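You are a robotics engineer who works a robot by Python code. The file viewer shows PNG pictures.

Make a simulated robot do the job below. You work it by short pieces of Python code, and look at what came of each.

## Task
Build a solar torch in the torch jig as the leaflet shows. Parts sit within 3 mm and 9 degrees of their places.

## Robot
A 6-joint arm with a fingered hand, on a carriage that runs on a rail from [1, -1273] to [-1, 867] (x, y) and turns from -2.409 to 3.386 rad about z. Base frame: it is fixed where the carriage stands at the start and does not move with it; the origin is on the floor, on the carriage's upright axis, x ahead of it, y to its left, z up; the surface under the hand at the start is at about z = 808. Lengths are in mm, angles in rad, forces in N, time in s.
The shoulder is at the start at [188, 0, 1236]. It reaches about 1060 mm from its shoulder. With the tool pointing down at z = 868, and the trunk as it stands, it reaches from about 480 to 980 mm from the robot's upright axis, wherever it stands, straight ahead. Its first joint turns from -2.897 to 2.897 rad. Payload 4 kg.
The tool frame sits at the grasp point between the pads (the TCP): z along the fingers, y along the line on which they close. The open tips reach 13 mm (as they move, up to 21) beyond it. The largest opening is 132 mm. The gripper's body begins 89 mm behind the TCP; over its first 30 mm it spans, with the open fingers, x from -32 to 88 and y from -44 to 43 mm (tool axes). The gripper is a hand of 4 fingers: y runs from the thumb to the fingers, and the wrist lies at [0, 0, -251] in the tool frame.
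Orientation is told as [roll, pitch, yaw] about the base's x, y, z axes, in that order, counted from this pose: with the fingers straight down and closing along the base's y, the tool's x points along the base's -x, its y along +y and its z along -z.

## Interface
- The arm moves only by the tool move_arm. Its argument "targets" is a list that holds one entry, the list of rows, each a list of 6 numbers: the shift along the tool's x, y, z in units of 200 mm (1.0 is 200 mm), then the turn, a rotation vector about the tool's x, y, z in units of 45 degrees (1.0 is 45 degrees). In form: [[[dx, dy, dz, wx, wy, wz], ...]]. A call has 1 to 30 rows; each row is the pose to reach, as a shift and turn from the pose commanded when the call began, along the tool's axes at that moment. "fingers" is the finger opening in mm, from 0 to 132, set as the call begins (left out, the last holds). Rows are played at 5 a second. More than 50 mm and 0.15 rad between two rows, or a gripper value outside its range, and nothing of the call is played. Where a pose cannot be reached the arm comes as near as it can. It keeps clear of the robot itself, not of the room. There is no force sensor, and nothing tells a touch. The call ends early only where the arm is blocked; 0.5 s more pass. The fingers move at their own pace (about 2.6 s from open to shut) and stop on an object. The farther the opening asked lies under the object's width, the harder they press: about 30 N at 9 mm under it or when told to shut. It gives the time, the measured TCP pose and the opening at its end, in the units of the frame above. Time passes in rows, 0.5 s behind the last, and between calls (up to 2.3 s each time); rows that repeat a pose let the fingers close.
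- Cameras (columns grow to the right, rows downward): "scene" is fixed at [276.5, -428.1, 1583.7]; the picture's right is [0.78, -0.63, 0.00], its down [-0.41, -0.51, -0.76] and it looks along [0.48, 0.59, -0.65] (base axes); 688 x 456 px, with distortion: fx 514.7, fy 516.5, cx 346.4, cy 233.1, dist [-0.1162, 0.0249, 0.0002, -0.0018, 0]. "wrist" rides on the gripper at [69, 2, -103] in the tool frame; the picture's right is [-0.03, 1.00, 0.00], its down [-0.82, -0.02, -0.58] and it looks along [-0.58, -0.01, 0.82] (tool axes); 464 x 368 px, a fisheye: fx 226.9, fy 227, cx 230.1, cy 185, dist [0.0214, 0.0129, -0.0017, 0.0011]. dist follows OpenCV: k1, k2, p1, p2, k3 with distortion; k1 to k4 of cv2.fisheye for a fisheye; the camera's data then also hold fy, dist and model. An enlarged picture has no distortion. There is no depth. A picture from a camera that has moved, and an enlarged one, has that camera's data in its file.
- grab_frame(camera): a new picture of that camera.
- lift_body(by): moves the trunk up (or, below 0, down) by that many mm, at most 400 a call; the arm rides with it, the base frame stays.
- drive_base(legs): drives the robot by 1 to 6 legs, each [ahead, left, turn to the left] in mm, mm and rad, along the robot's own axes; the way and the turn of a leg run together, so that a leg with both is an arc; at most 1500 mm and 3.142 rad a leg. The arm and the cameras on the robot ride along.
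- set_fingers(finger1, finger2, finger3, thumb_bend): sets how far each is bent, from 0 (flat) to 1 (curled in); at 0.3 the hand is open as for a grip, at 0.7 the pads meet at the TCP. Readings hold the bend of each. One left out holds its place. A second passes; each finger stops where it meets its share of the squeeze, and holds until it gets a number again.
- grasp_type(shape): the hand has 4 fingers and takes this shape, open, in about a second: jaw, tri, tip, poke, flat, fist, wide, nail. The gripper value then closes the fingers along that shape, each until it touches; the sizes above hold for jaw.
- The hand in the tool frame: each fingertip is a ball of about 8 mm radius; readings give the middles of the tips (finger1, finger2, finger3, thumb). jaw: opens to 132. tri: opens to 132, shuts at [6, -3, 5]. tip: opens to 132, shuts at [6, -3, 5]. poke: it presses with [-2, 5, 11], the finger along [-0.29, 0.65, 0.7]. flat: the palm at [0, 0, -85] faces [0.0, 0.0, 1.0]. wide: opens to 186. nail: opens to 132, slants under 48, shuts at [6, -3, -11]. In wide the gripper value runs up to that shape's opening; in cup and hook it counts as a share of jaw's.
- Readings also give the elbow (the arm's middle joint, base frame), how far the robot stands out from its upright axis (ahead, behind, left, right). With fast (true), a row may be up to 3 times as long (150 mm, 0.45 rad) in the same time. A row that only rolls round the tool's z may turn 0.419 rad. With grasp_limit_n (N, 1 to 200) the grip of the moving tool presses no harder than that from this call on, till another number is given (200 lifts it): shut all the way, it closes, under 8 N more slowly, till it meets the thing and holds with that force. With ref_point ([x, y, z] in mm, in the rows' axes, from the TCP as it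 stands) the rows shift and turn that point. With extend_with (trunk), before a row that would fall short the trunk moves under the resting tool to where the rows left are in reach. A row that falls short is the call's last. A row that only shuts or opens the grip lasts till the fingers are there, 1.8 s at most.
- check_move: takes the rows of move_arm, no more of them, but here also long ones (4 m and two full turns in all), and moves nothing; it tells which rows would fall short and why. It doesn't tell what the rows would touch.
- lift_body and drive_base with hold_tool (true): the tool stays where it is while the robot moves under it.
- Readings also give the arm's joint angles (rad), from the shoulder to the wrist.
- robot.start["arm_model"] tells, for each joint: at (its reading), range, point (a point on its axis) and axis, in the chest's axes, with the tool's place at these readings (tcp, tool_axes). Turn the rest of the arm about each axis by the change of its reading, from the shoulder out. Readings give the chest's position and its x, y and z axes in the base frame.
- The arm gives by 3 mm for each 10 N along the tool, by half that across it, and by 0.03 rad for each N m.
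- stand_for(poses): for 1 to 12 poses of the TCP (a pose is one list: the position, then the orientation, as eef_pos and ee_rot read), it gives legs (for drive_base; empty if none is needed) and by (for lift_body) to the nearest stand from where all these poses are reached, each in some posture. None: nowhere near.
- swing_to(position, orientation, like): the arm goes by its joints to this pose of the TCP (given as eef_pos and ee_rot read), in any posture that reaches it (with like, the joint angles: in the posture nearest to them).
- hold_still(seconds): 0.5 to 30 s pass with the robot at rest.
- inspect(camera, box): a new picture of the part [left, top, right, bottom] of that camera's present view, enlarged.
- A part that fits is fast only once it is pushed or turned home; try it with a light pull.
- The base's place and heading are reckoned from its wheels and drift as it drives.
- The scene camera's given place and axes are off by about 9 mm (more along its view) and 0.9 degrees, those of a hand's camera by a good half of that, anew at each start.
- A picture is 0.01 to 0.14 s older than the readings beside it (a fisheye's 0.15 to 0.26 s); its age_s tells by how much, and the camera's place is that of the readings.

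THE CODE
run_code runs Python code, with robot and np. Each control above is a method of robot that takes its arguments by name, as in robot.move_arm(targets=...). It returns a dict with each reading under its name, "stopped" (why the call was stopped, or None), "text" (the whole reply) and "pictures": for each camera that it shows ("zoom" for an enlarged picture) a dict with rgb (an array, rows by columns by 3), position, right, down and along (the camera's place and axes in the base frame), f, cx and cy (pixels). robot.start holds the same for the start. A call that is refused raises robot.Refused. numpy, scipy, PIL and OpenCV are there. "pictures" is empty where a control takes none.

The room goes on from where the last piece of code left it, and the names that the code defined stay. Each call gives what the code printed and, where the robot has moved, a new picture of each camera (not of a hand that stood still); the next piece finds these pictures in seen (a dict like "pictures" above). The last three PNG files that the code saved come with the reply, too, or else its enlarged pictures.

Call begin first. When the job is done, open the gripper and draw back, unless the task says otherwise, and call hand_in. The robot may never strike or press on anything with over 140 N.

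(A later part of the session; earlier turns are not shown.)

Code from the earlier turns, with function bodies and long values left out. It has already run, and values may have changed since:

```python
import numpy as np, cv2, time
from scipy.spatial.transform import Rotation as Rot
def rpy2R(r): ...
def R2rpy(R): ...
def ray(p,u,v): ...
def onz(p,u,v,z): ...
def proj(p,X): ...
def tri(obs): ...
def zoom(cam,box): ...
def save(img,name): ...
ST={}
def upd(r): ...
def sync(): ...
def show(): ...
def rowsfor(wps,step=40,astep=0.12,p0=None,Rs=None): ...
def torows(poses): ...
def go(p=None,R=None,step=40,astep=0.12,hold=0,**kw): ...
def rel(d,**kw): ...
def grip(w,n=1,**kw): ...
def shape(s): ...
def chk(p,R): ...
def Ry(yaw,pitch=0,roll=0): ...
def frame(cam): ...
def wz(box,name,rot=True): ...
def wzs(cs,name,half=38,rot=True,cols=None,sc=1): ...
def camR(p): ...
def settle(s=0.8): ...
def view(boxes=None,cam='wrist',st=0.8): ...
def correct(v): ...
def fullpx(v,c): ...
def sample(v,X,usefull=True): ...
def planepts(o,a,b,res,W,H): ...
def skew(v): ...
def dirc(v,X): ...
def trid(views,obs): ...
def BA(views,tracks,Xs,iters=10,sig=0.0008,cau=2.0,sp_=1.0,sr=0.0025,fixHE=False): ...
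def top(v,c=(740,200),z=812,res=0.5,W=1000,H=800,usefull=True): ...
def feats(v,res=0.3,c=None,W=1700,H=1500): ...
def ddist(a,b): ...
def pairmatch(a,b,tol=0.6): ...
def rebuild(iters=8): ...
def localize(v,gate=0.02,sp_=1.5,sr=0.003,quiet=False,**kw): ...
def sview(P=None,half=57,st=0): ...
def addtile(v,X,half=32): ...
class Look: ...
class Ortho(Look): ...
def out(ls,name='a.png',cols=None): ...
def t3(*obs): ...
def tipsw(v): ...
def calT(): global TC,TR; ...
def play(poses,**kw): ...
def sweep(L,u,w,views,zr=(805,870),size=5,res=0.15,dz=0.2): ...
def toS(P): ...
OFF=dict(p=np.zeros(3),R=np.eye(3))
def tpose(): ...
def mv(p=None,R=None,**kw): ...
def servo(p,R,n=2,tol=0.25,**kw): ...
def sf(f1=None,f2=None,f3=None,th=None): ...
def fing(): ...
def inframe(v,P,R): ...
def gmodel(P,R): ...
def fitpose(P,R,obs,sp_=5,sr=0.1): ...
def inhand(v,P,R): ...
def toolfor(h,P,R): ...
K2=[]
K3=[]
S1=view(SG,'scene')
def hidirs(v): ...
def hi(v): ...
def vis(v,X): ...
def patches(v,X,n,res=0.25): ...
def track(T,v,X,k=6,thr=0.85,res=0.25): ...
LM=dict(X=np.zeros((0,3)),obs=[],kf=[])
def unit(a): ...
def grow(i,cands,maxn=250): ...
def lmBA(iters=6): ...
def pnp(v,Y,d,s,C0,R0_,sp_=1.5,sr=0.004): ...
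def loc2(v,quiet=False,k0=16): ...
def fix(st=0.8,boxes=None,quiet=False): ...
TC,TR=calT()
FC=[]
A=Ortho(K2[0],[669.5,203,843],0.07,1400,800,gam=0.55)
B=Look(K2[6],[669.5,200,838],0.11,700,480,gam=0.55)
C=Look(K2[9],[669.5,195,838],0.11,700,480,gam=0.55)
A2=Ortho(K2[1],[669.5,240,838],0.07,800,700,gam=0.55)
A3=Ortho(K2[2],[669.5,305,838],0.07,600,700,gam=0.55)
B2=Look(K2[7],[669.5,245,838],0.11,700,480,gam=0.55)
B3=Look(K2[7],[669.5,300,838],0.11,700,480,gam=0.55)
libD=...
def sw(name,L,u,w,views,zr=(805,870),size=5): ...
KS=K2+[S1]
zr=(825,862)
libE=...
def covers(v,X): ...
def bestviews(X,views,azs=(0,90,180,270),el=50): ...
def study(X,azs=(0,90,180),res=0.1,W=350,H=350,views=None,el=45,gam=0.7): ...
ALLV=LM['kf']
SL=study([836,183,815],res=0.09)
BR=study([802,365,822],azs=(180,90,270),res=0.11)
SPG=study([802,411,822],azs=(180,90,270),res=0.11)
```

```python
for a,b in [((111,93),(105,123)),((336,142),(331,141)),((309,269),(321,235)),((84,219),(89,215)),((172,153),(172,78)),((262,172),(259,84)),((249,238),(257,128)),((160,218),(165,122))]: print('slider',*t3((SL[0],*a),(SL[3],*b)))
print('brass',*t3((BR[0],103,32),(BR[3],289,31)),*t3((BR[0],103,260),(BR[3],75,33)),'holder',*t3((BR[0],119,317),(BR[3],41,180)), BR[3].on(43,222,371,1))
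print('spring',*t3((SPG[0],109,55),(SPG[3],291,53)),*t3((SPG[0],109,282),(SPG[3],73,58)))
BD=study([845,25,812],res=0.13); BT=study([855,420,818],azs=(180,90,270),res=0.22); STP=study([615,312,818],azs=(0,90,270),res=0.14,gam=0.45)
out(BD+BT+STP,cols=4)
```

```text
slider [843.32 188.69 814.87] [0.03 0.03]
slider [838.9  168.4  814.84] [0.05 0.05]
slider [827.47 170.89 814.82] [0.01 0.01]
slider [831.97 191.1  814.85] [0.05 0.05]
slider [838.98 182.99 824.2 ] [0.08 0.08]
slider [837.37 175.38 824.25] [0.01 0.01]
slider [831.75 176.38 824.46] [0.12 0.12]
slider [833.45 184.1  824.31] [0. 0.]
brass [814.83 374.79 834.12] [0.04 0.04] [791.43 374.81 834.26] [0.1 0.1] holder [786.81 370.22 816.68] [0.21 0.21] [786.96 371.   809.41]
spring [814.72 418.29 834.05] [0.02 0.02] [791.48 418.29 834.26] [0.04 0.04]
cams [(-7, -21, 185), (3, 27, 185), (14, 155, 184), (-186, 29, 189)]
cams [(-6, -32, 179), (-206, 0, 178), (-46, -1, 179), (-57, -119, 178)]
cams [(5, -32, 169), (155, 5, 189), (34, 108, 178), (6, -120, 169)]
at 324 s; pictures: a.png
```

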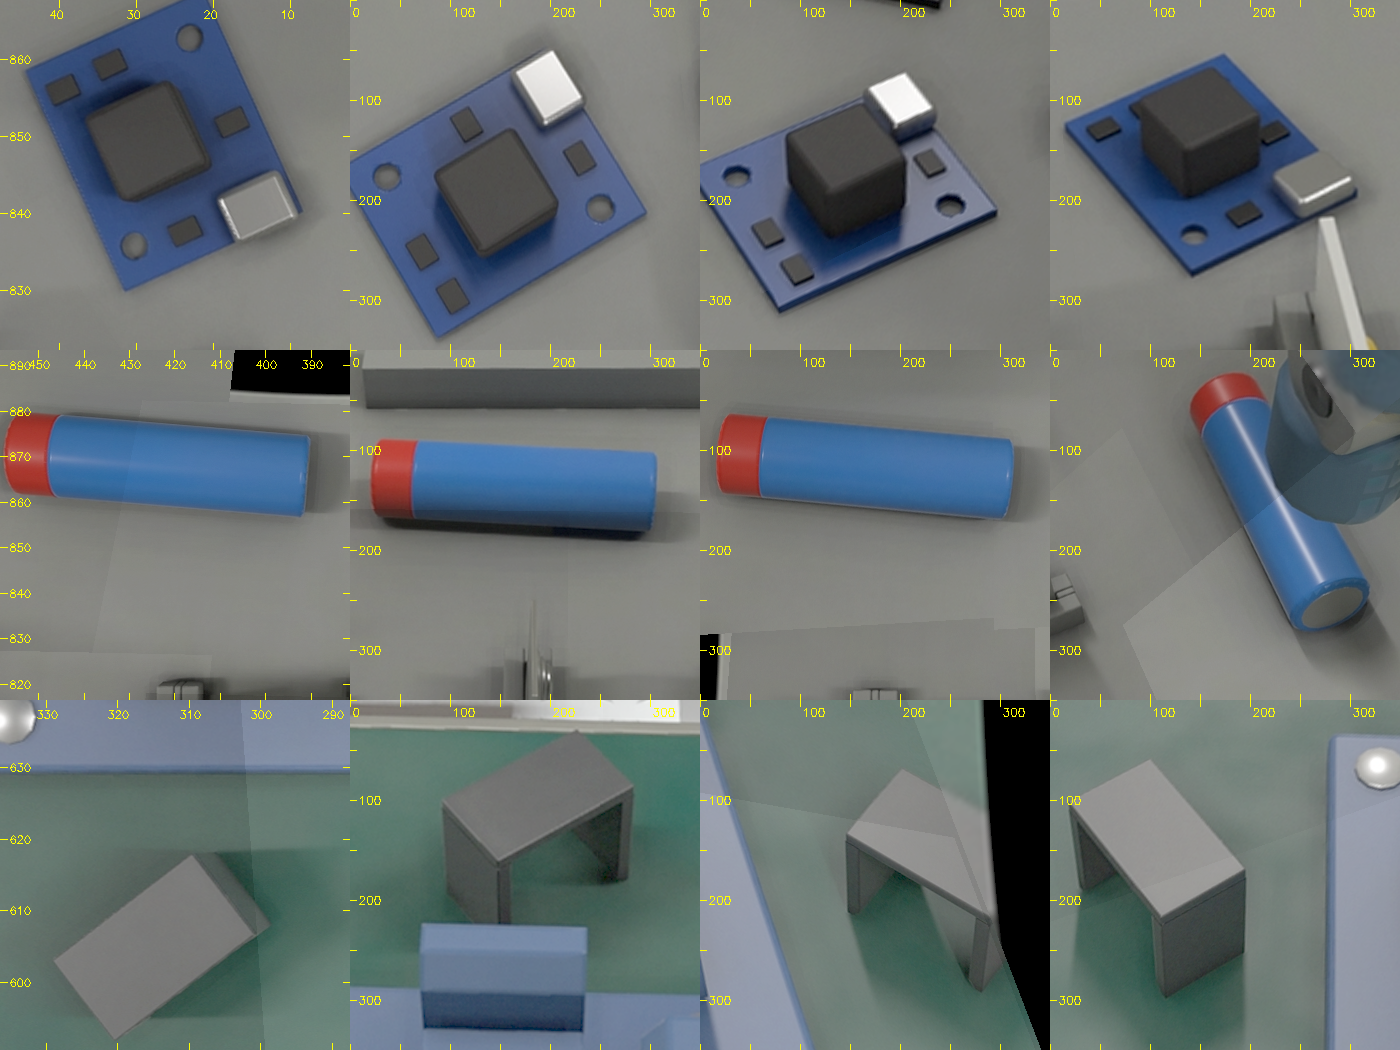

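```python
mv([669.5,293.5,890],Ry(-90),fingers=25); v=servo(np.array([669.5,293.5,864]),Ry(-90),step=10)
o=dict(OFF)
for z in (860,858,856,854,852):
    OFF.update(o); mv([669.5,293.5,z],Ry(-90),step=2); print(z,end=' '); v=fix(); fing()
OFF.update(o); mv([669.5,293.5,866],Ry(-90),step=4); v=fix(); mv([669.5,293.5,900])
save(np.zeros((8,8,3)),'a.png')
```

```text
loc 81/401 med 0.00070 sd 0.03 tool [670.44 292.46 863.99] [ -0.03  -0.11 -90.27] -cmd [-0.74 -0.64 -0.47]
loc 85/401 med 0.00074 sd 0.03 tool [669.7  293.08 864.02] [ -0.05  -0.1  -89.78] -cmd [-0.54 -1.06 -0.46]
servo err [ 0.2  -0.42  0.02] [-0.1   0.05  0.22]
860 loc 84/392 med 0.00073 sd 0.03 tool [669.51 293.44 860.34] [  0.28   0.28 -90.28] -cmd [-0.53 -1.11 -0.12]
tips [[17.5, 20.2, 4.8], [-18.6, 20.2, 5.4], [-18.1, -19.3, 5.1], [17.9, -19.9, 4.3]] bend [0.63, 0.63, 0.62, 0.62] open 24.6
858 loc 85/391 med 0.00074 sd 0.03 tool [669.49 293.45 858.35] [  0.28   0.28 -90.28] -cmd [-0.55 -1.1  -0.1 ]
tips [[17.5, 20.2, 4.8], [-18.6, 20.2, 5.4], [-18.1, -19.3, 5.1], [17.9, -19.9, 4.3]] bend [0.63, 0.63, 0.62, 0.62] open 24.6
856 loc 73/383 med 0.00087 sd 0.03 tool [669.43 293.42 856.93] [  0.24   0.21 -90.29] -cmd [-0.61 -1.14  0.48]
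tips [[17.5, 20.2, 4.8], [-18.6, 20.2, 5.4], [-18.1, -19.3, 5.1], [17.9, -19.9, 4.3]] bend [0.62, 0.63, 0.63, 0.62] open 25.3
854 loc 72/373 med 0.00090 sd 0.03 tool [669.43 293.4  856.77] [  0.19   0.08 -90.34] -cmd [-0.61 -1.16  2.32]
tips [[18.4, 19.7, 5.3], [-18.6, 20.2, 5.4], [-18.1, -19.3, 5.1], [17.9, -19.9, 4.3]] bend [0.63, 0.63, 0.63, 0.62] open 25.3
852 loc 70/365 med 0.00087 sd 0.03 tool [669.88 293.4  856.77] [  0.32   0.13 -90.34] -cmd [-0.16 -1.16  4.31]
tips [[18.4, 19.7, 5.3], [-18.6, 20.2, 5.4], [-17.8, -21.0, 4.9], [17.9, -19.9, 4.3]] bend [0.63, 0.63, 0.62, 0.62] open 24.8
loc 79/401 med 0.00088 sd 0.03 tool [669.17 293.92 865.74] [  0.27   0.25 -90.28] -cmd [-0.87 -0.64 -0.72]
at 338 s; pictures: scene, wrist, a.png
```

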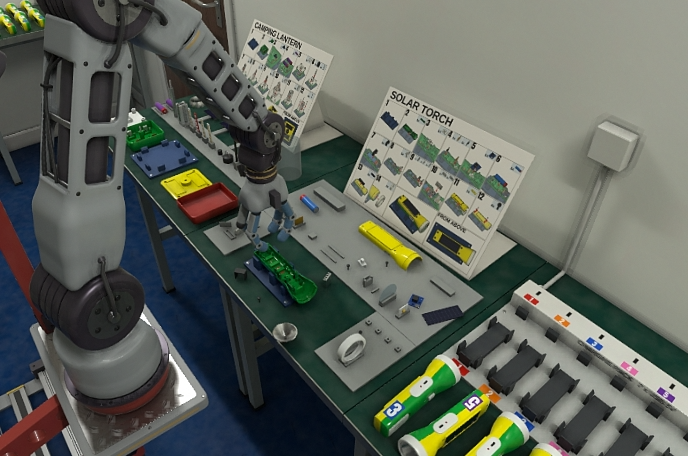

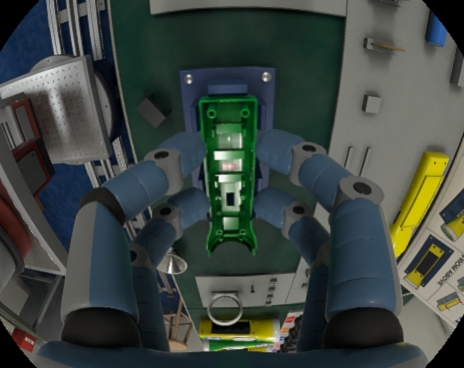

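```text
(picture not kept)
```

```python
def resplot(v):
    im=cv2.resize(v['full']['rgb'],None,fx=2,fy=2); 
    for a,d in v['lobs'].items():
        u,w=fullpx(v,d); u2,w2=fullpx(v,dirc(v,LM['X'][a])); cv2.circle(im,(int(2*u),int(2*w)),2,(255,255,0),-1); cv2.line(im,(int(2*u),int(2*w)),(int(2*u+120*(u2-u)),int(2*w+120*(w2-w))),(255,0,0),1)
    return im
save(resplot(v),'a.png'); print([(t['f'],t['cx'],t['cy'],t['age_s']) for t in v['tiles']])
```

```text
[(444.2, 730.7, 522.6, 0.202), (444.6, -266.6, 522.6, 0.202), (601.8, 558.8, 702.0, 0.202), (745.6, 232.2, 755.5, 0.202), (602.7, -94.8, 702.3, 0.202), (879.1, 589.1, 461.1, 0.202), (1016.4, 232.1, 472.8, 0.202), (879.1, -124.6, 461.1, 0.202), (1000.6, 450.5, 84.9, 0.202), (1000.6, 14.1, 84.9, 0.202), (854.9, 232.3, -219.0, 0.202)]
at 338 s; pictures: a.png
```

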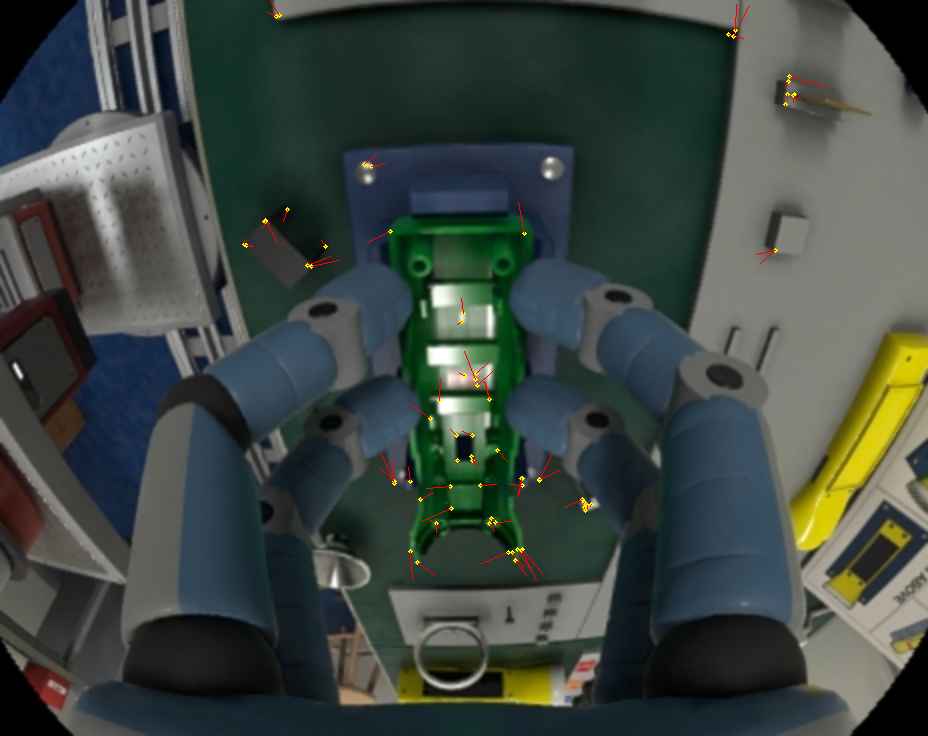

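```python
SCW=[study(p,azs=(180,),res=0.11,W=230,H=260,gam=0.55) for p in ([795,187,818],[866,140,818],[608,229,814],[692,30,818])]
HS=study([738,185,817],azs=(180,90,270),res=0.12,H=330)
out([x for s in SCW[:2] for x in s]+[x for s in SCW[2:] for x in s],'a.png',cols=4); out(HS,'b.png')
```

```text
cams [(3, -13, 179), (-174, 5, 169)]
cams [(-7, 40, 178), (-195, 60, 169)]
cams [(13, 9, 193), (-28, 54, 183)]
cams [(18, 31, 189), (-112, 104, 178)]
cams [(-20, 15, 171), (-117, 7, 170), (3, 133, 190), (-28, -124, 190)]
at 338 s; pictures: a.png, b.png
```

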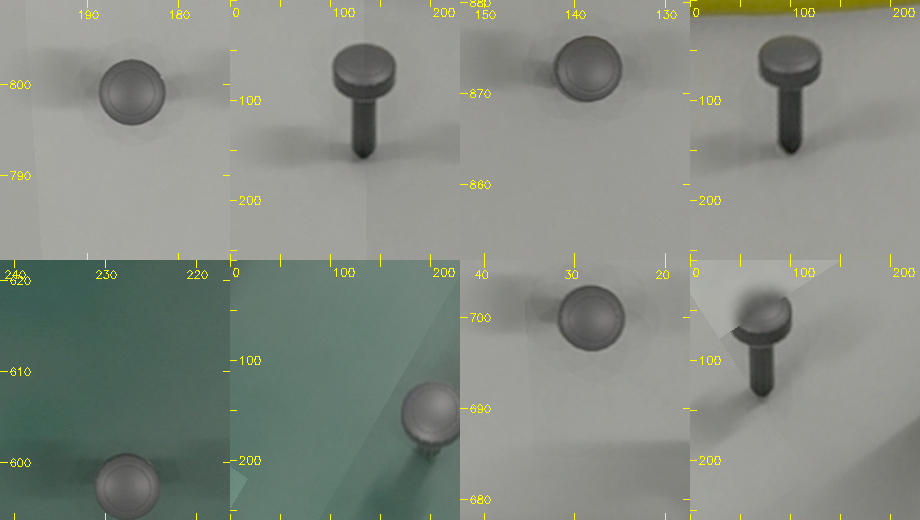

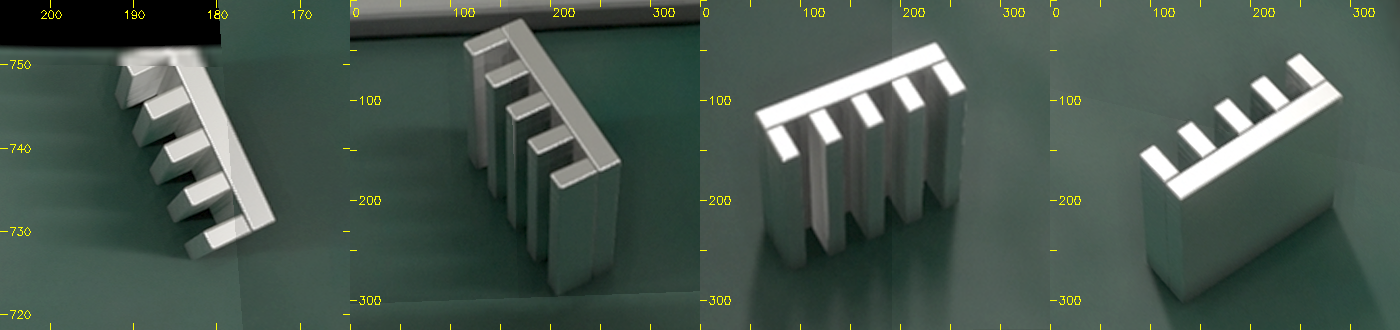

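```python
a=inframe(FC[0][1],FC[0][0]['tp'],FC[0][0]['tR']); 
L1=Look(FC[0][1],FC[0][0]['tp'],0.15,600,480); L2=Look(FC[1][0],FC[1][0]['tp'],0.13,600,600)
def tl(L,u,w,v): o,d=L.ray(u,w); return v['tR'].T@(o-v['tp']),v['tR'].T@d
def t2(r1,r2):
    A=np.zeros((3,3)); b=np.zeros(3)
    for o,d in (r1,r2): M=np.eye(3)-np.outer(d,d); A+=M; b+=M@o
    return np.linalg.solve(A,b)
for s_,w_ in [((110,120),(26,180)),((518,122),(569,172)),((542,293),(575,419))]:
    r1=tl(L1,*s_,FC[0][0]); r2=tl(L2,*w_,FC[1][0]); print(t2(r1,r2), r1[1],r2[1])
    for x in ((-18+8.5,) if s_[1]<200 else (26.5,)): print('  on x',[o+d*(x-o[0])/d[0] for o,d in (r1,r2)])
SP=[]
for s_,a,b in zip(SCW,[(132,92),(128,68),(127,227),(131,58)],[(134,66),(100,57),(204,153),(73,52)]):
    X,e=t3((s_[0],*a),(s_[1],*b)); SP.append(X); print('screw',X,e)
print(SCW[0][1].on(133,158,SP[0][0],0))
for a,b in [((274,221),(270,161)),((208,251),(207,188)),((203,236),(201,174))]: print('hs',*t3((HS[0],*a),(HS[1],*b)))
for a,b in [((270,161),(131,199)),((207,188),(90,153)),((170,19),(292,97)),((114,42),(250,54))]: print('hs',*t3((HS[1],*a),(HS[3],*b)))
print('hsb',*t3((HS[1],263,272),(HS[3],135,301)))
```

```text
[  6.08  -1.18 -30.64] [0.73 0.01 0.68] [-0.64  0.27  0.72]
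  on x [array([ -9.5 , -27.75, -35.26]), array([ -9.5 ,  33.76, -13.13])]
[  3.04   3.56 -30.69] [0.73 0.07 0.68] [-0.64 -0.28  0.72]
  on x [array([ -9.5 ,  31.72, -31.03]), array([ -9.5 , -33.65, -13.42])]
[8.32 1.99 5.95] [0.71 0.07 0.7 ] [-0.44 -0.28  0.86]
  on x [array([26.5 , 39.29, 40.04]), array([ 26.5 , -27.12, -17.04])]
screw [799.08 184.73 823.67] [0.02 0.02]
screw [872.34 139.74 823.32] [0.02 0.02]
screw [597.71 227.82 817.24] [0.04 0.04]
screw [700.07  28.97 823.32] [0.16 0.16]
[799.08 184.77 809.46]
hs [730.39 174.72 827.78] [0.03 0.03]
hs [727.01 182.12 828.01] [0.08 0.08]
hs [728.67 182.7  828.38] [0.1 0.1]
hs [730.65 174.67 827.46] [0.04 0.04]
hs [727.46 181.98 827.28] [0.04 0.04]
hs [752.   184.63 827.22] [0.12 0.12]
hs [748.64 191.49 827.58] [0.08 0.08]
hsb [730.5  174.68 804.  ] [0.35 0.35]
at 338 s; pictures: none, as the robot has not moved
```

```python
libF=r'''
PP=np.array([18.,0,5.])
def ppt(v): return v['tp']+v['tR']@PP
def mvp(P,R=None,pp=None,**kw):
    R=tpose()[1] if R is None else R
    return mv(np.array(P,float)-R@(PP if pp is None else pp),R,**kw)
def cur(pp=None): p,R=tpose(); return p+R@(PP if pp is None else pp)
def shift(d,**kw): return go(ST['cp']+np.array(d,float),**kw)
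def align(P,n=3,tol=0.2,pp=None,step=5):
    """position-only servo of the pinch point, orientation command kept"""
    P=np.array(P,float)
    for i in range(n):
        shift(P-cur(pp),step=step); v=fix(quiet=True); e=cur(pp)-P
        if np.abs(e).max()<tol: break
    print('align n',v['ninl'],'err',e,'rpy',np.degrees(R2rpy(v['tR']))); return v
def boxl(P,R,lo,hi_):
    c=[np.array(P,float)+R@np.array([x,y,z],float) for x in (lo[0],hi_[0]) for y in (lo[1],hi_[1]) for z in (lo[2],hi_[2])]
    return [[c[a],c[b]] for a,b in [(0,1),(2,3),(4,5),(6,7),(0,2),(1,3),(4,6),(5,7),(0,4),(1,5),(2,6),(3,7)]]
def wire(L,segs,col=(255,0,0)):
    for s in segs: L.line(s,col)
    return L
def Rz(a): return Rot.from_euler('z',a,degrees=True).as_matrix()
def both(v,X,rw=0.09,rs=0.13,W=600,H=500,gam=0.65):
    X=np.array(X,float); s=sview([X]); addtile(v,X,max(32,min(70,rw*max(W,H)/np.linalg.norm(X-v['C'])*227*0.5)))
    return Look(v,X,rw,W,H,gam=gam),Look(s,X,rs,W,H,gam=gam)
def xc(y): return 669.0+0.0058*(y-210)
'''
exec(libF); open('lib.py','a').write(libF)
Ps=np.array([835.4,179.72,824.3]); Rs=Rz(-12.3)
def slider(P,R): return boxl(P,R,(-2.9,-3.9,-9.45),(2.9,3.9,0))+boxl(P,R,(-5.85,-10.4,-10.8),(5.85,10.4,-9.45))
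mvp(Ps+[0,0,70],Ry(-102.3),fingers=13); fix(); v=align(Ps+[0,0,14],step=15); fing()
L1,L2=both(v,Ps+[0,0,4]); out([wire(L1,slider(Ps,Rs)).ball(tipsw(v),8,(255,255,0)),wire(L2,slider(Ps,Rs)).ball(tipsw(v),8,(255,255,0))])
```

```text
loc 175/719 med 0.00070 sd 0.04 tool [830.9  163.25 898.94] [  -0.14   -0.08 -102.1 ] -cmd [-1.54  0.47 -1.08]
align n 55 err [-0.39  0.41 -0.1 ] rpy [  -0.07   -0.04 -102.04]
tips [[18.4, 14.5, 5.2], [-17.5, 14.9, 5.3], [-18.9, -13.6, 4.8], [17.7, -15.1, 6.3]] bend [0.66, 0.66, 0.66, 0.66] open 12.7
at 346 s; pictures: scene, wrist, a.png
```

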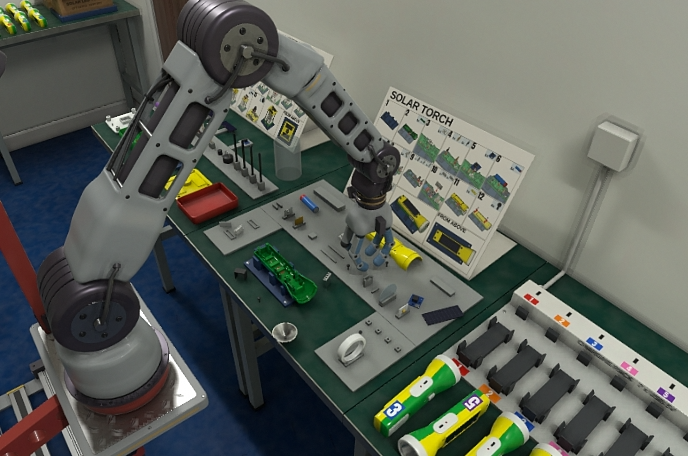

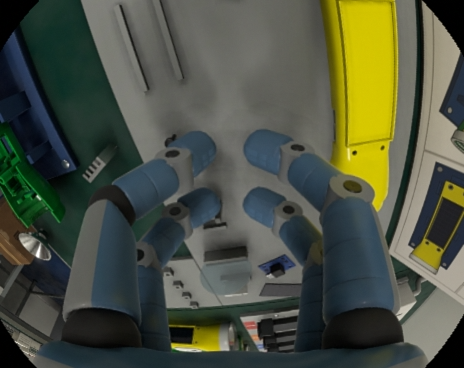

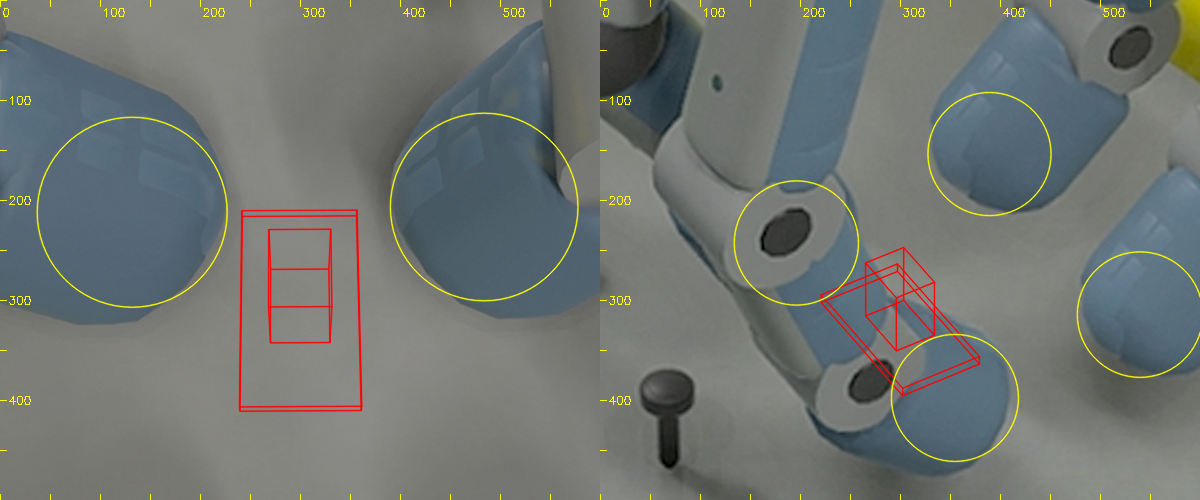

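```python
v0=v; shift([0,0,80],step=10); grip(132,8); v=fix(); s=sview([Ps],half=90)
out([Ortho(v,[830,170,812],0.4,600,500),Look(s,Ps,0.35,600,500)])
```

```text
loc 242/750 med 0.00049 sd 0.04 tool [831.78 162.61 922.85] [  -0.14   -0.08 -102.11] -cmd [-1.89  0.34 -0.87]
at 352 s; pictures: scene, wrist, a.png
```

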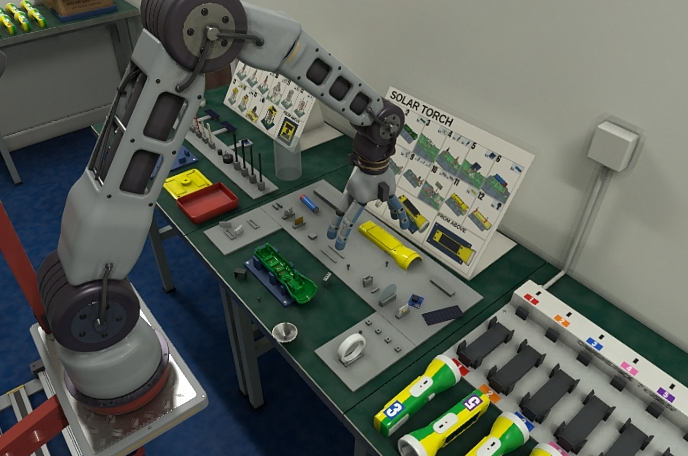

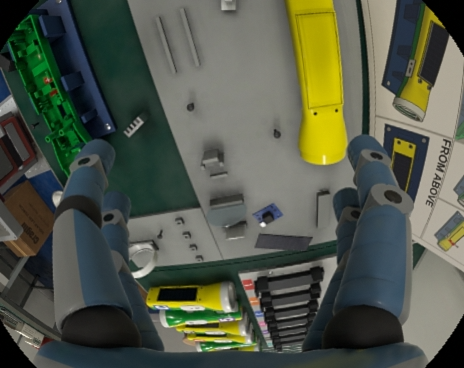

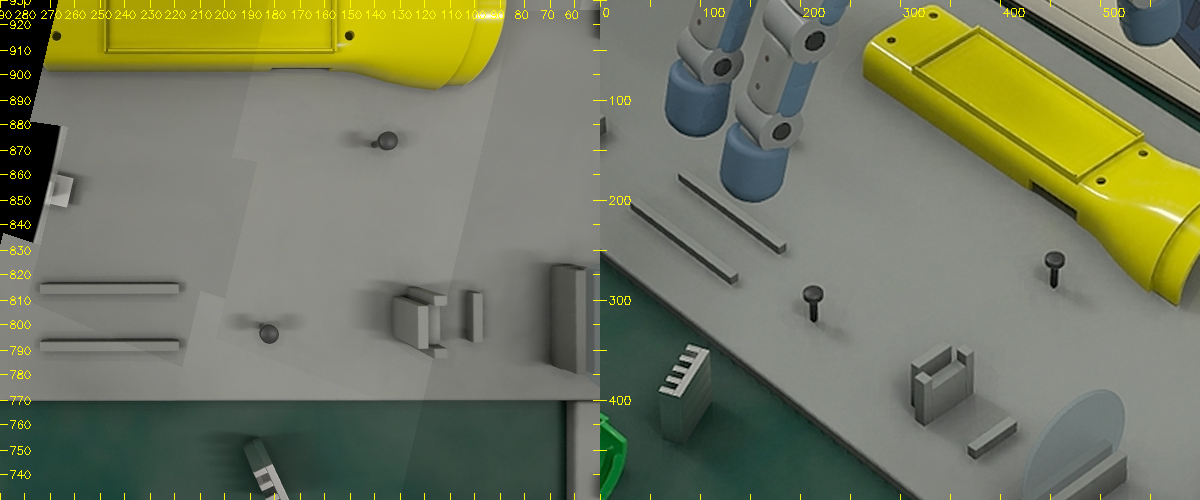

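```python
mv([850,225,900],Ry(-102)); va=fix(); addtile(va,[853,272,818],34); mv([850,150,900]); vb=fix(); addtile(vb,[853,272,818],34); s=sview([[853,272,818]])
A=Ortho(va,[853,272,815],0.09,460,460); B=Ortho(vb,[853,272,815],0.09,460,460); C=Look(s,[853,272,818],0.1,460,460); out([A,B,C])
```

```text
loc 118/568 med 0.00053 sd 0.05 tool [848.85 223.43 899.21] [  -0.16   -0.1  -102.1 ] -cmd [-3.04 -1.22 -1.66]
loc 189/682 med 0.00064 sd 0.04 tool [849.84 151.02 900.5 ] [  -0.13   -0.06 -102.1 ] -cmd [-3.2  -0.21 -1.16]
at 355 s; pictures: scene, wrist, a.png
```

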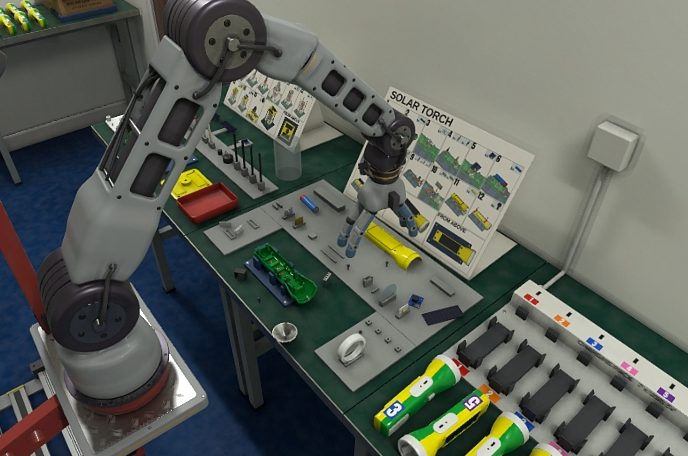

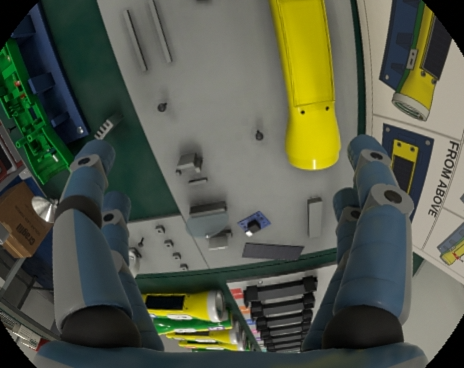

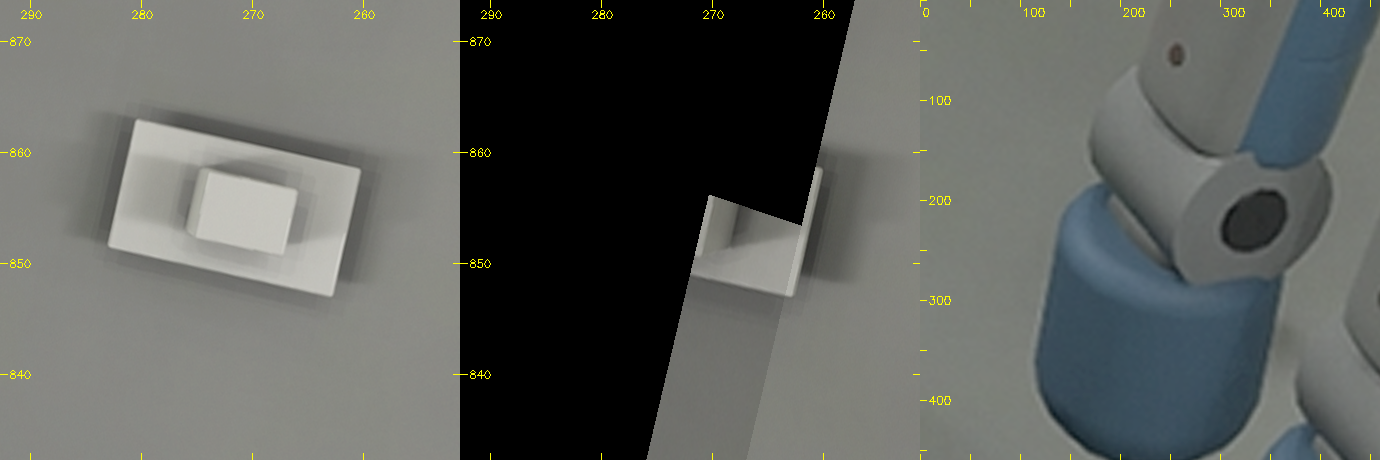

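```python
Ps=A.on(234.25,207.25,814.85); Ps[2]=824.3; print(Ps)
mvp(Ps+[0,0,60],Ry(-102.3),fingers=13); fix(); v=align(Ps+[0,0,14],step=15); fing()
L1,L2=both(v,Ps+[0,0,4]); out([wire(L1,slider(Ps,Rs)).ball(tipsw(v),8,(255,255,0)),wire(L2,slider(Ps,Rs)).ball(tipsw(v),8,(255,255,0))])
```

```text
[854.99 271.56 824.3 ]
loc 67/469 med 0.00088 sd 0.07 tool [852.02 254.45 889.29] [   0.22    0.28 -102.12] -cmd [-2.34  0.28 -1.17]
align n 13 err [-0.3  -0.23 -0.67] rpy [   0.04    0.32 -102.15]
tips [[18.1, 14.1, 6.3], [-17.6, 15.8, 5.5], [-18.4, -14.9, 6.2], [17.4, -15.1, 4.6]] bend [0.66, 0.66, 0.66, 0.66] open 12.6
at 362 s; pictures: scene, wrist, a.png
```

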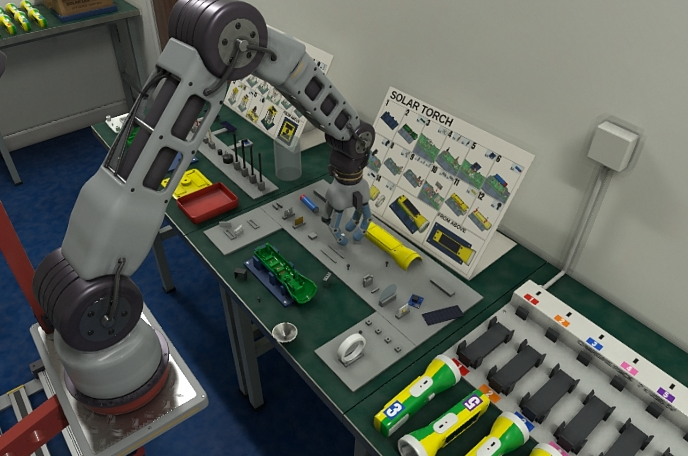

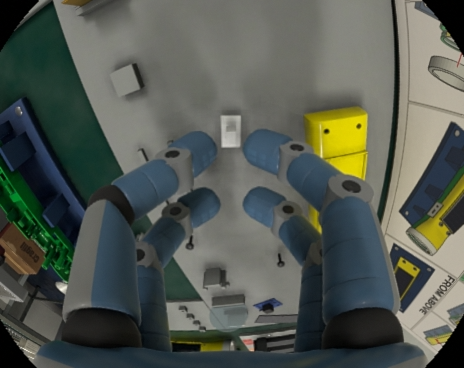

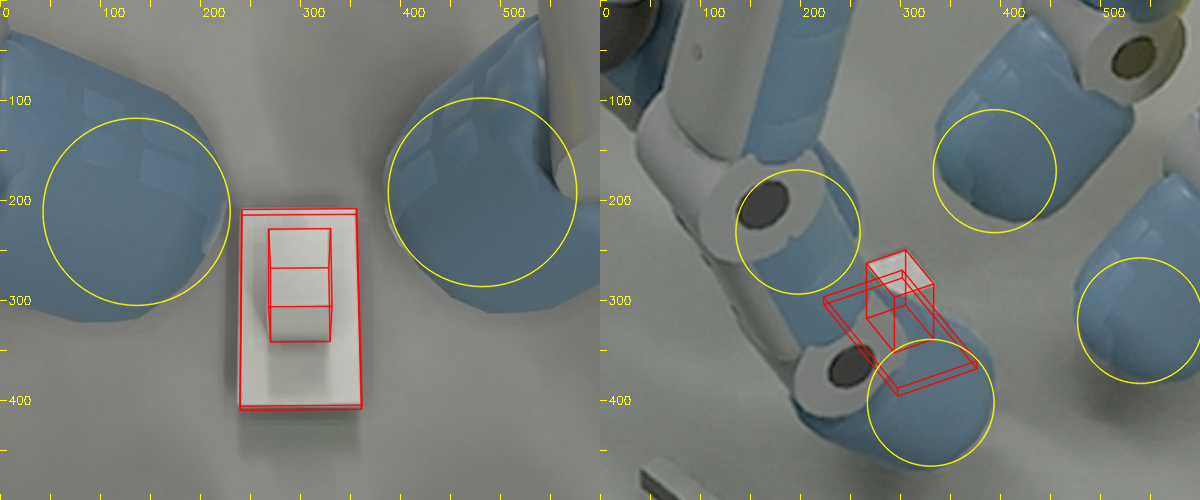

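```python
shift(Ps+[0,0,-1.8]-cur(),step=4); v=fix(); print(cur()-Ps)
grip(0,10,grasp_limit_n=8); fing(); v=fix(); hs=inhand(v,Ps,Rs)
L0,_=both(v,Ps+[0,0,-3],W=450)
shift([0,0,6],step=2); shift([0,0,50],step=8); v=fix(); fing()
P,R=v['tp']+v['tR']@hs[0],v['tR']@hs[1]
L1,L2=both(v,P+[0,0,-3],W=450); out([wire(L0,slider(Ps,Rs)),wire(L1,slider(P,R)),wire(L2,slider(P,R))])
```

```text
loc 13/169 med 0.00089 sd 0.08 tool [851.63 253.56 827.93] [   0.06    0.41 -102.13] -cmd [-2.81 -0.63 -0.49]
[ 0.43 -0.36 -1.24]
tips [[17.9, 7.8, 5.3], [-18.5, 6.1, 4.1], [-17.6, -5.4, 4.5], [18.0, -8.8, 5.7]] bend [0.7, 0.71, 0.71, 0.69] open 0.9
loc 12/170 med 0.00102 sd 0.08 tool [851.6  253.57 828.12] [   0.06    0.43 -102.12] -cmd [-2.84 -0.63 -0.3 ]
loc 51/429 med 0.00080 sd 0.09 tool [851.85 253.76 883.5 ] [   0.24    0.29 -102.11] -cmd [-2.59 -0.44 -0.92]
tips [[17.0, 2.9, 4.5], [-18.5, 6.1, 4.1], [-18.2, -4.2, 3.4], [17.3, -5.3, 3.6]] bend [0.72, 0.71, 0.71, 0.71] open 0.1
at 371 s; pictures: scene, wrist, a.png
```

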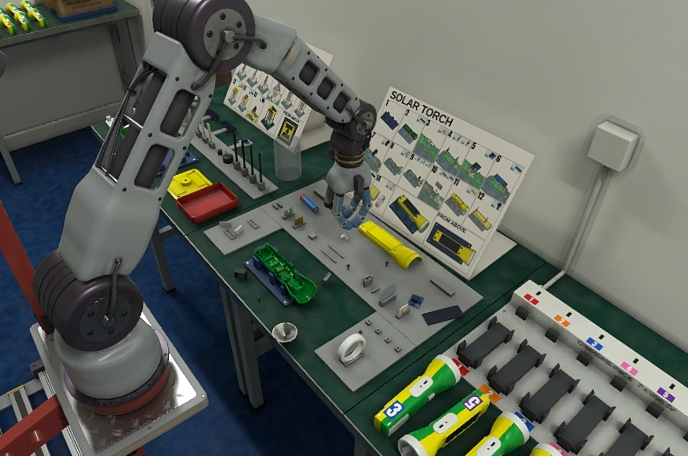

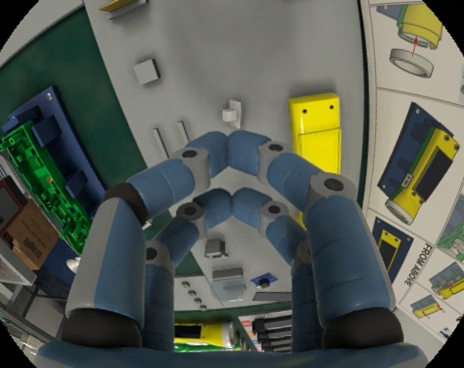

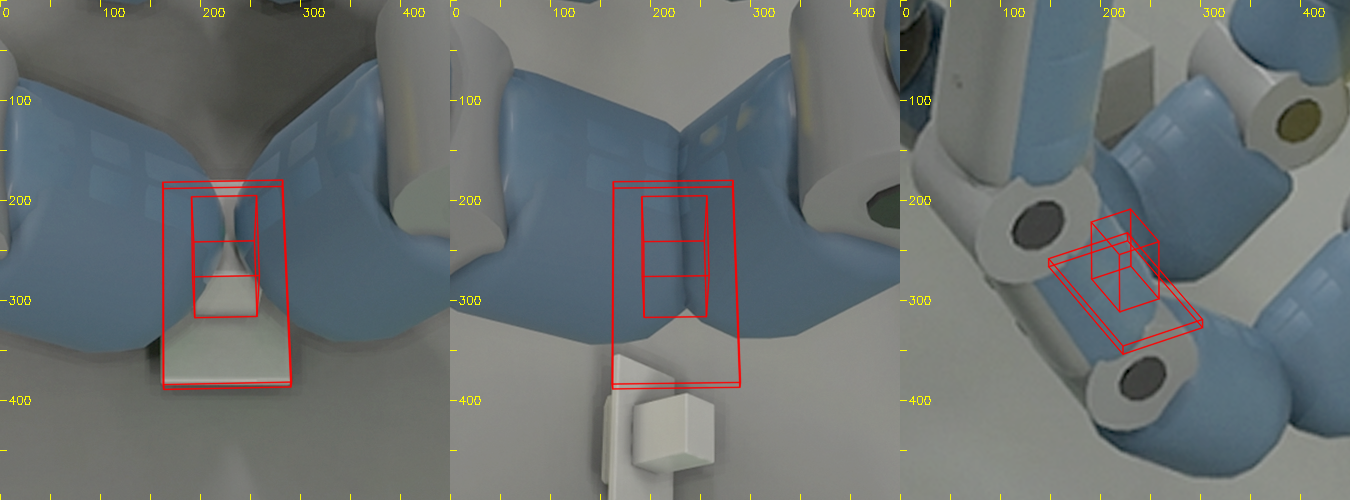

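```python
grip(132,8); X0=np.array([855,271,814.]); vs=[]
for p,yaw in (([855,225,880],-90),([870,271,880],0),([855,290,880],-90)):
    mv(p,Ry(yaw)); v=fix(); addtile(v,X0,32); vs.append(v)
s=sview([X0]); A=Ortho(vs[0],X0,0.08,350,400); B=Look(vs[1],X0,0.08,350,400); C=Look(vs[2],X0,0.08,350,400); D=Look(s,X0,0.08,350,400); out([A,B,C,D])
```

```text
loc 67/451 med 0.00081 sd 0.05 tool [855.41 225.22 879.83] [ -0.09  -0.08 -90.11] -cmd [-2.18 -0.23 -1.09]
loc 86/318 med 0.00052 sd 0.04 tool [869.68 270.81 880.12] [-0.09  0.01  0.08] -cmd [-2.5  -0.41 -0.97]
loc 44/362 med 0.00086 sd 0.07 tool [854.85 289.95 880.44] [ -0.25   0.02 -90.01] -cmd [-2.66 -0.46 -0.54]
at 383 s; pictures: scene, wrist, a.png
```

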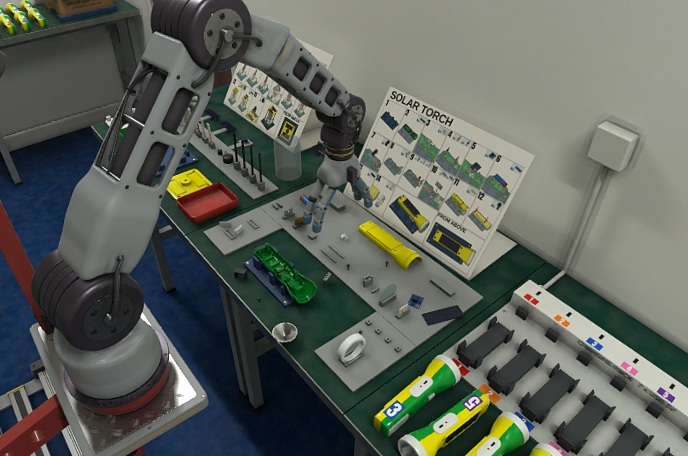

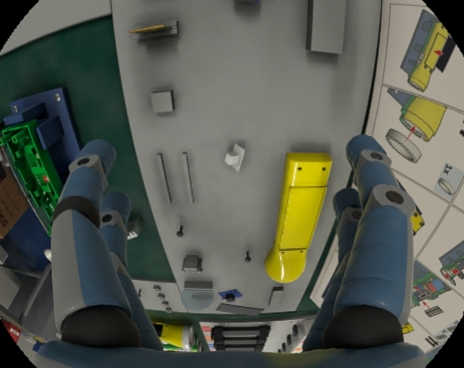

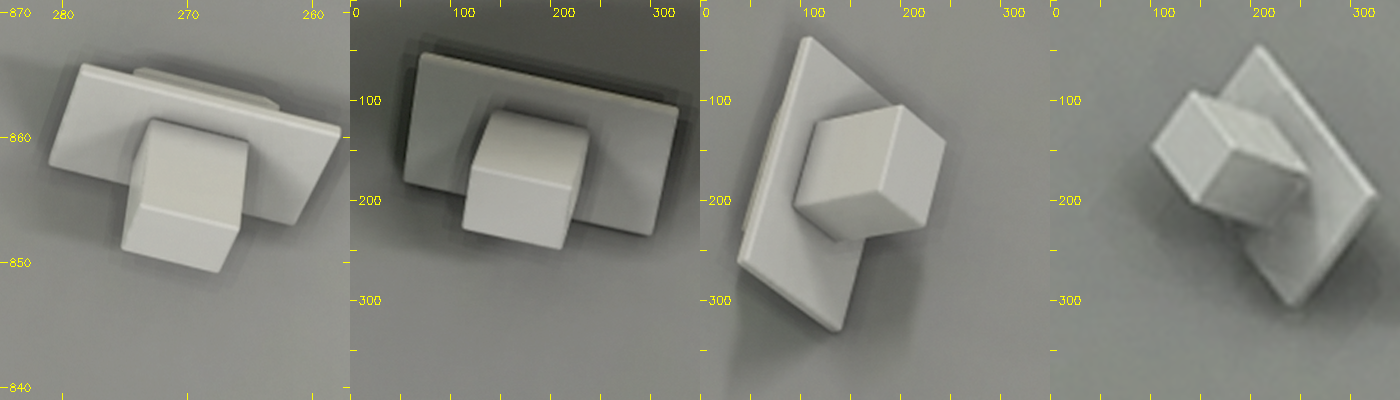

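```python
pl=[(5.85,10.4,-9.45),(5.85,-10.4,-9.45),(-5.85,-10.4,-9.45),(-5.85,10.4,-9.45),(2.9,3.9,0),(2.9,-3.9,0),(-2.9,-3.9,0),(-2.9,3.9,0)]
obs=[(A,q,uv) for q,uv in zip(pl,[(82,68),(340,131),(293,225),(50,163),(141,204),(240,227),(218,272),(122,248)])]+[(B,q,uv) for q,uv in zip(pl,[(72,56),(329,110),(301,235),(55,181),(121,166),(222,187),(212,248),(113,227)])]
Ps,Rs=fitpose(np.array([853,271,820.]),Rz(-13)@Rot.from_euler('y',-50,degrees=True).as_matrix(),obs,sp_=20,sr=1); print(Ps,Rot.from_matrix(Rs).as_euler('ZYX',degrees=True))
BK=study([803,322,815],azs=(180,270),res=0.1,views=K2+K3+vs[:0]); out(BK)
```

```text
fit [-0.89  0.59  0.96] [-0.17  0.03 -0.85] res [-1.5 -0.5  1.4  0.7  2.2 -1.3 -2.1 -0.3 -1.1 -1.4  0.1  0.3  0.8  0.6 -0.7  0.6 -1.   0.4 -0.6  1.9  1.5 -0.  -0.9 -0.6  1.8 -1.5  0.9 -0.6 -0.8  1.3 -0.
  0.6]
[852.11 271.59 820.96] [-13.65 -50.01  -0.27]
cams [(-5, -21, 181), (-135, -13, 171), (-5, -148, 182)]
at 383 s; pictures: a.png
```

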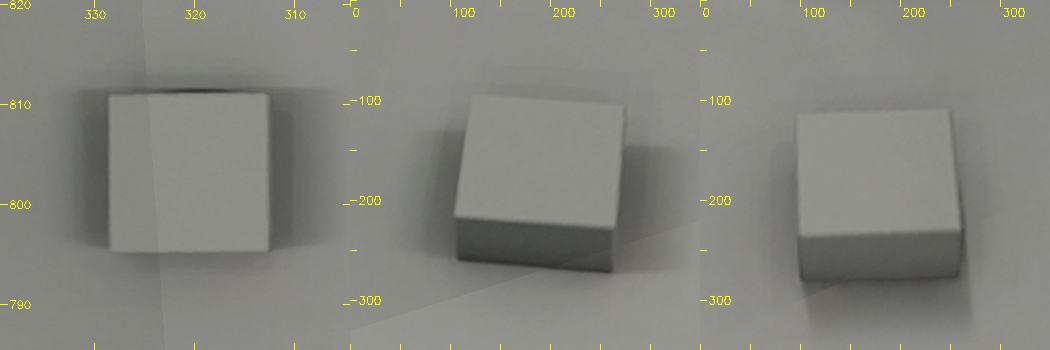

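```python
print(t3((BK[0],109,251),(BK[1],105,216)),t3((BK[0],269,250),(BK[1],265,227)),t3((BK[0],269,95),(BK[1],273,105)))
libG=r'''
def discs(v):
    """(y,z) of the dark DIP discs of finger1 and thumb on the tool plane x=26.5"""
    w=inframe(v,v['C']-v['Rc']@TR.T@TC,v['Rc']@TR.T); o=[]
    for sg in (1,-1):
        y=abs(v['r']['fingertips'][0 if sg>0 else 3][1]); c=np.array([26.5,sg*(y+(15 if sg>0 else 11)),-15 if sg>0 else -17])
        L=Ortho(w,c,0.1,240,240,a=(0,1,0),b=(0,0,1),gam=1); g=cv2.GaussianBlur(L.im.astype(np.float32).mean(2),(0,0),1.5)
        yy,xx=np.mgrid[-55:56,-55:56]; r=np.hypot(xx,yy); T=((r>36)*1.0).astype(np.float32); m=cv2.matchTemplate(g,T,cv2.TM_CCOEFF_NORMED); _,pk,_,(a,b)=cv2.minMaxLoc(m)
        o.append(list(L.pt(a+55,b+55)[1:])+[pk])
    return np.array(o)
'''
exec(libG); open('lib.py','a').write(libG)
Pb=np.array([803.2,320.5,816.7]); mvp(Pb+[0,0,50],Ry(-90),fingers=24); fix(); v=align(Pb+[0,0,14],step=10); grip(15.7,5); v=fix(); print('free 15.7',discs(v).ravel()); fing()
for h in (-0.8,1,3,4.5):
    grip(24,4); shift(Pb+[0,0,h]-cur(),step=3); v=fix(quiet=True); h0=cur()-Pb
    grip(0,10,grasp_limit_n=8); v=fix(quiet=True); print(h0,cur()-Pb,discs(v).ravel()); fing()
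grip(24,4); shift([0,0,40],step=10); save(np.zeros((8,8,3)),'a.png')
```

```text
(array([795.38, 328.11, 817.36]), array([0.08, 0.08])) (array([795.49, 312.43, 817.45]), array([0.03, 0.03])) (array([810.77, 312.58, 817.65]), array([0.2, 0.2]))
loc 52/382 med 0.00047 sd 0.06 tool [803.28 302.39 871.89] [  0.2    0.13 -89.98] -cmd [-2.58 -0.57 -0.34]
align n 18 err [ 0.19 -0.11 -0.02] rpy [  0.25   0.19 -89.93]
loc 14/185 med 0.00089 sd 0.05 tool [803.44 302.38 835.6 ] [  0.23   0.18 -89.93] -cmd [-2.33 -0.68 -0.4 ]
free 15.7 [ 31.35 -12.35   0.92 -26.25 -16.95   0.92]
tips [[18.6, 15.1, 4.5], [-17.6, 14.7, 5.0], [-18.5, -16.4, 4.7], [18.2, -15.8, 5.2]] bend [0.66, 0.65, 0.65, 0.65] open 15.9
WEAK FIX
WEAK FIX
[ 0.   0.  -0.8] [ 0.   0.  -0.8] [ 28.95 -12.25   0.92 -24.85 -17.35   0.92]
tips [[18.3, 13.3, 5.3], [-18.6, 5.6, 4.2], [-18.5, -6.3, 4.2], [17.5, -13.8, 4.6]] bend [0.67, 0.71, 0.71, 0.65] open 10.0
WEAK FIX
WEAK FIX
[0. 0. 1.] [0. 0. 1.] [ 26.35 -12.65   0.92 -20.35 -17.65   0.91]
tips [[17.4, 9.2, 3.1], [-18.2, 4.8, 5.2], [-18.6, -5.9, 4.8], [17.8, -7.9, 2.8]] bend [0.7, 0.71, 0.71, 0.68] open 5.6
WEAK FIX
WEAK FIX
[0. 0. 3.] [0. 0. 3.] [ 25.45 -12.15   0.92 -18.95 -16.85   0.9 ]
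tips [[17.6, 9.3, 4.6], [-16.9, 5.7, 4.0], [-18.1, -6.9, 4.9], [18.3, -7.7, 3.9]] bend [0.7, 0.71, 0.71, 0.69] open 1.5
WEAK FIX
[ 0.3  -0.09  4.6 ] [ 0.3  -0.09  4.6 ] [ 25.35 -12.05   0.92 -18.85 -16.75   0.93]
tips [[17.8, 9.2, 5.1], [-18.1, 6.6, 3.4], [-19.0, -4.8, 5.2], [18.3, -7.3, 4.5]] bend [0.7, 0.71, 0.71, 0.69] open 1.0
at 420 s; pictures: scene, wrist, a.png
```

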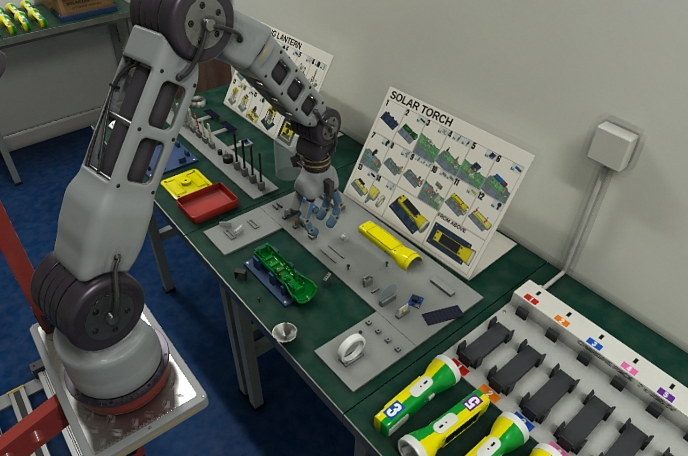

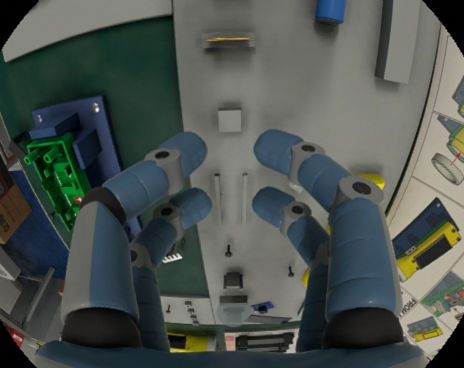

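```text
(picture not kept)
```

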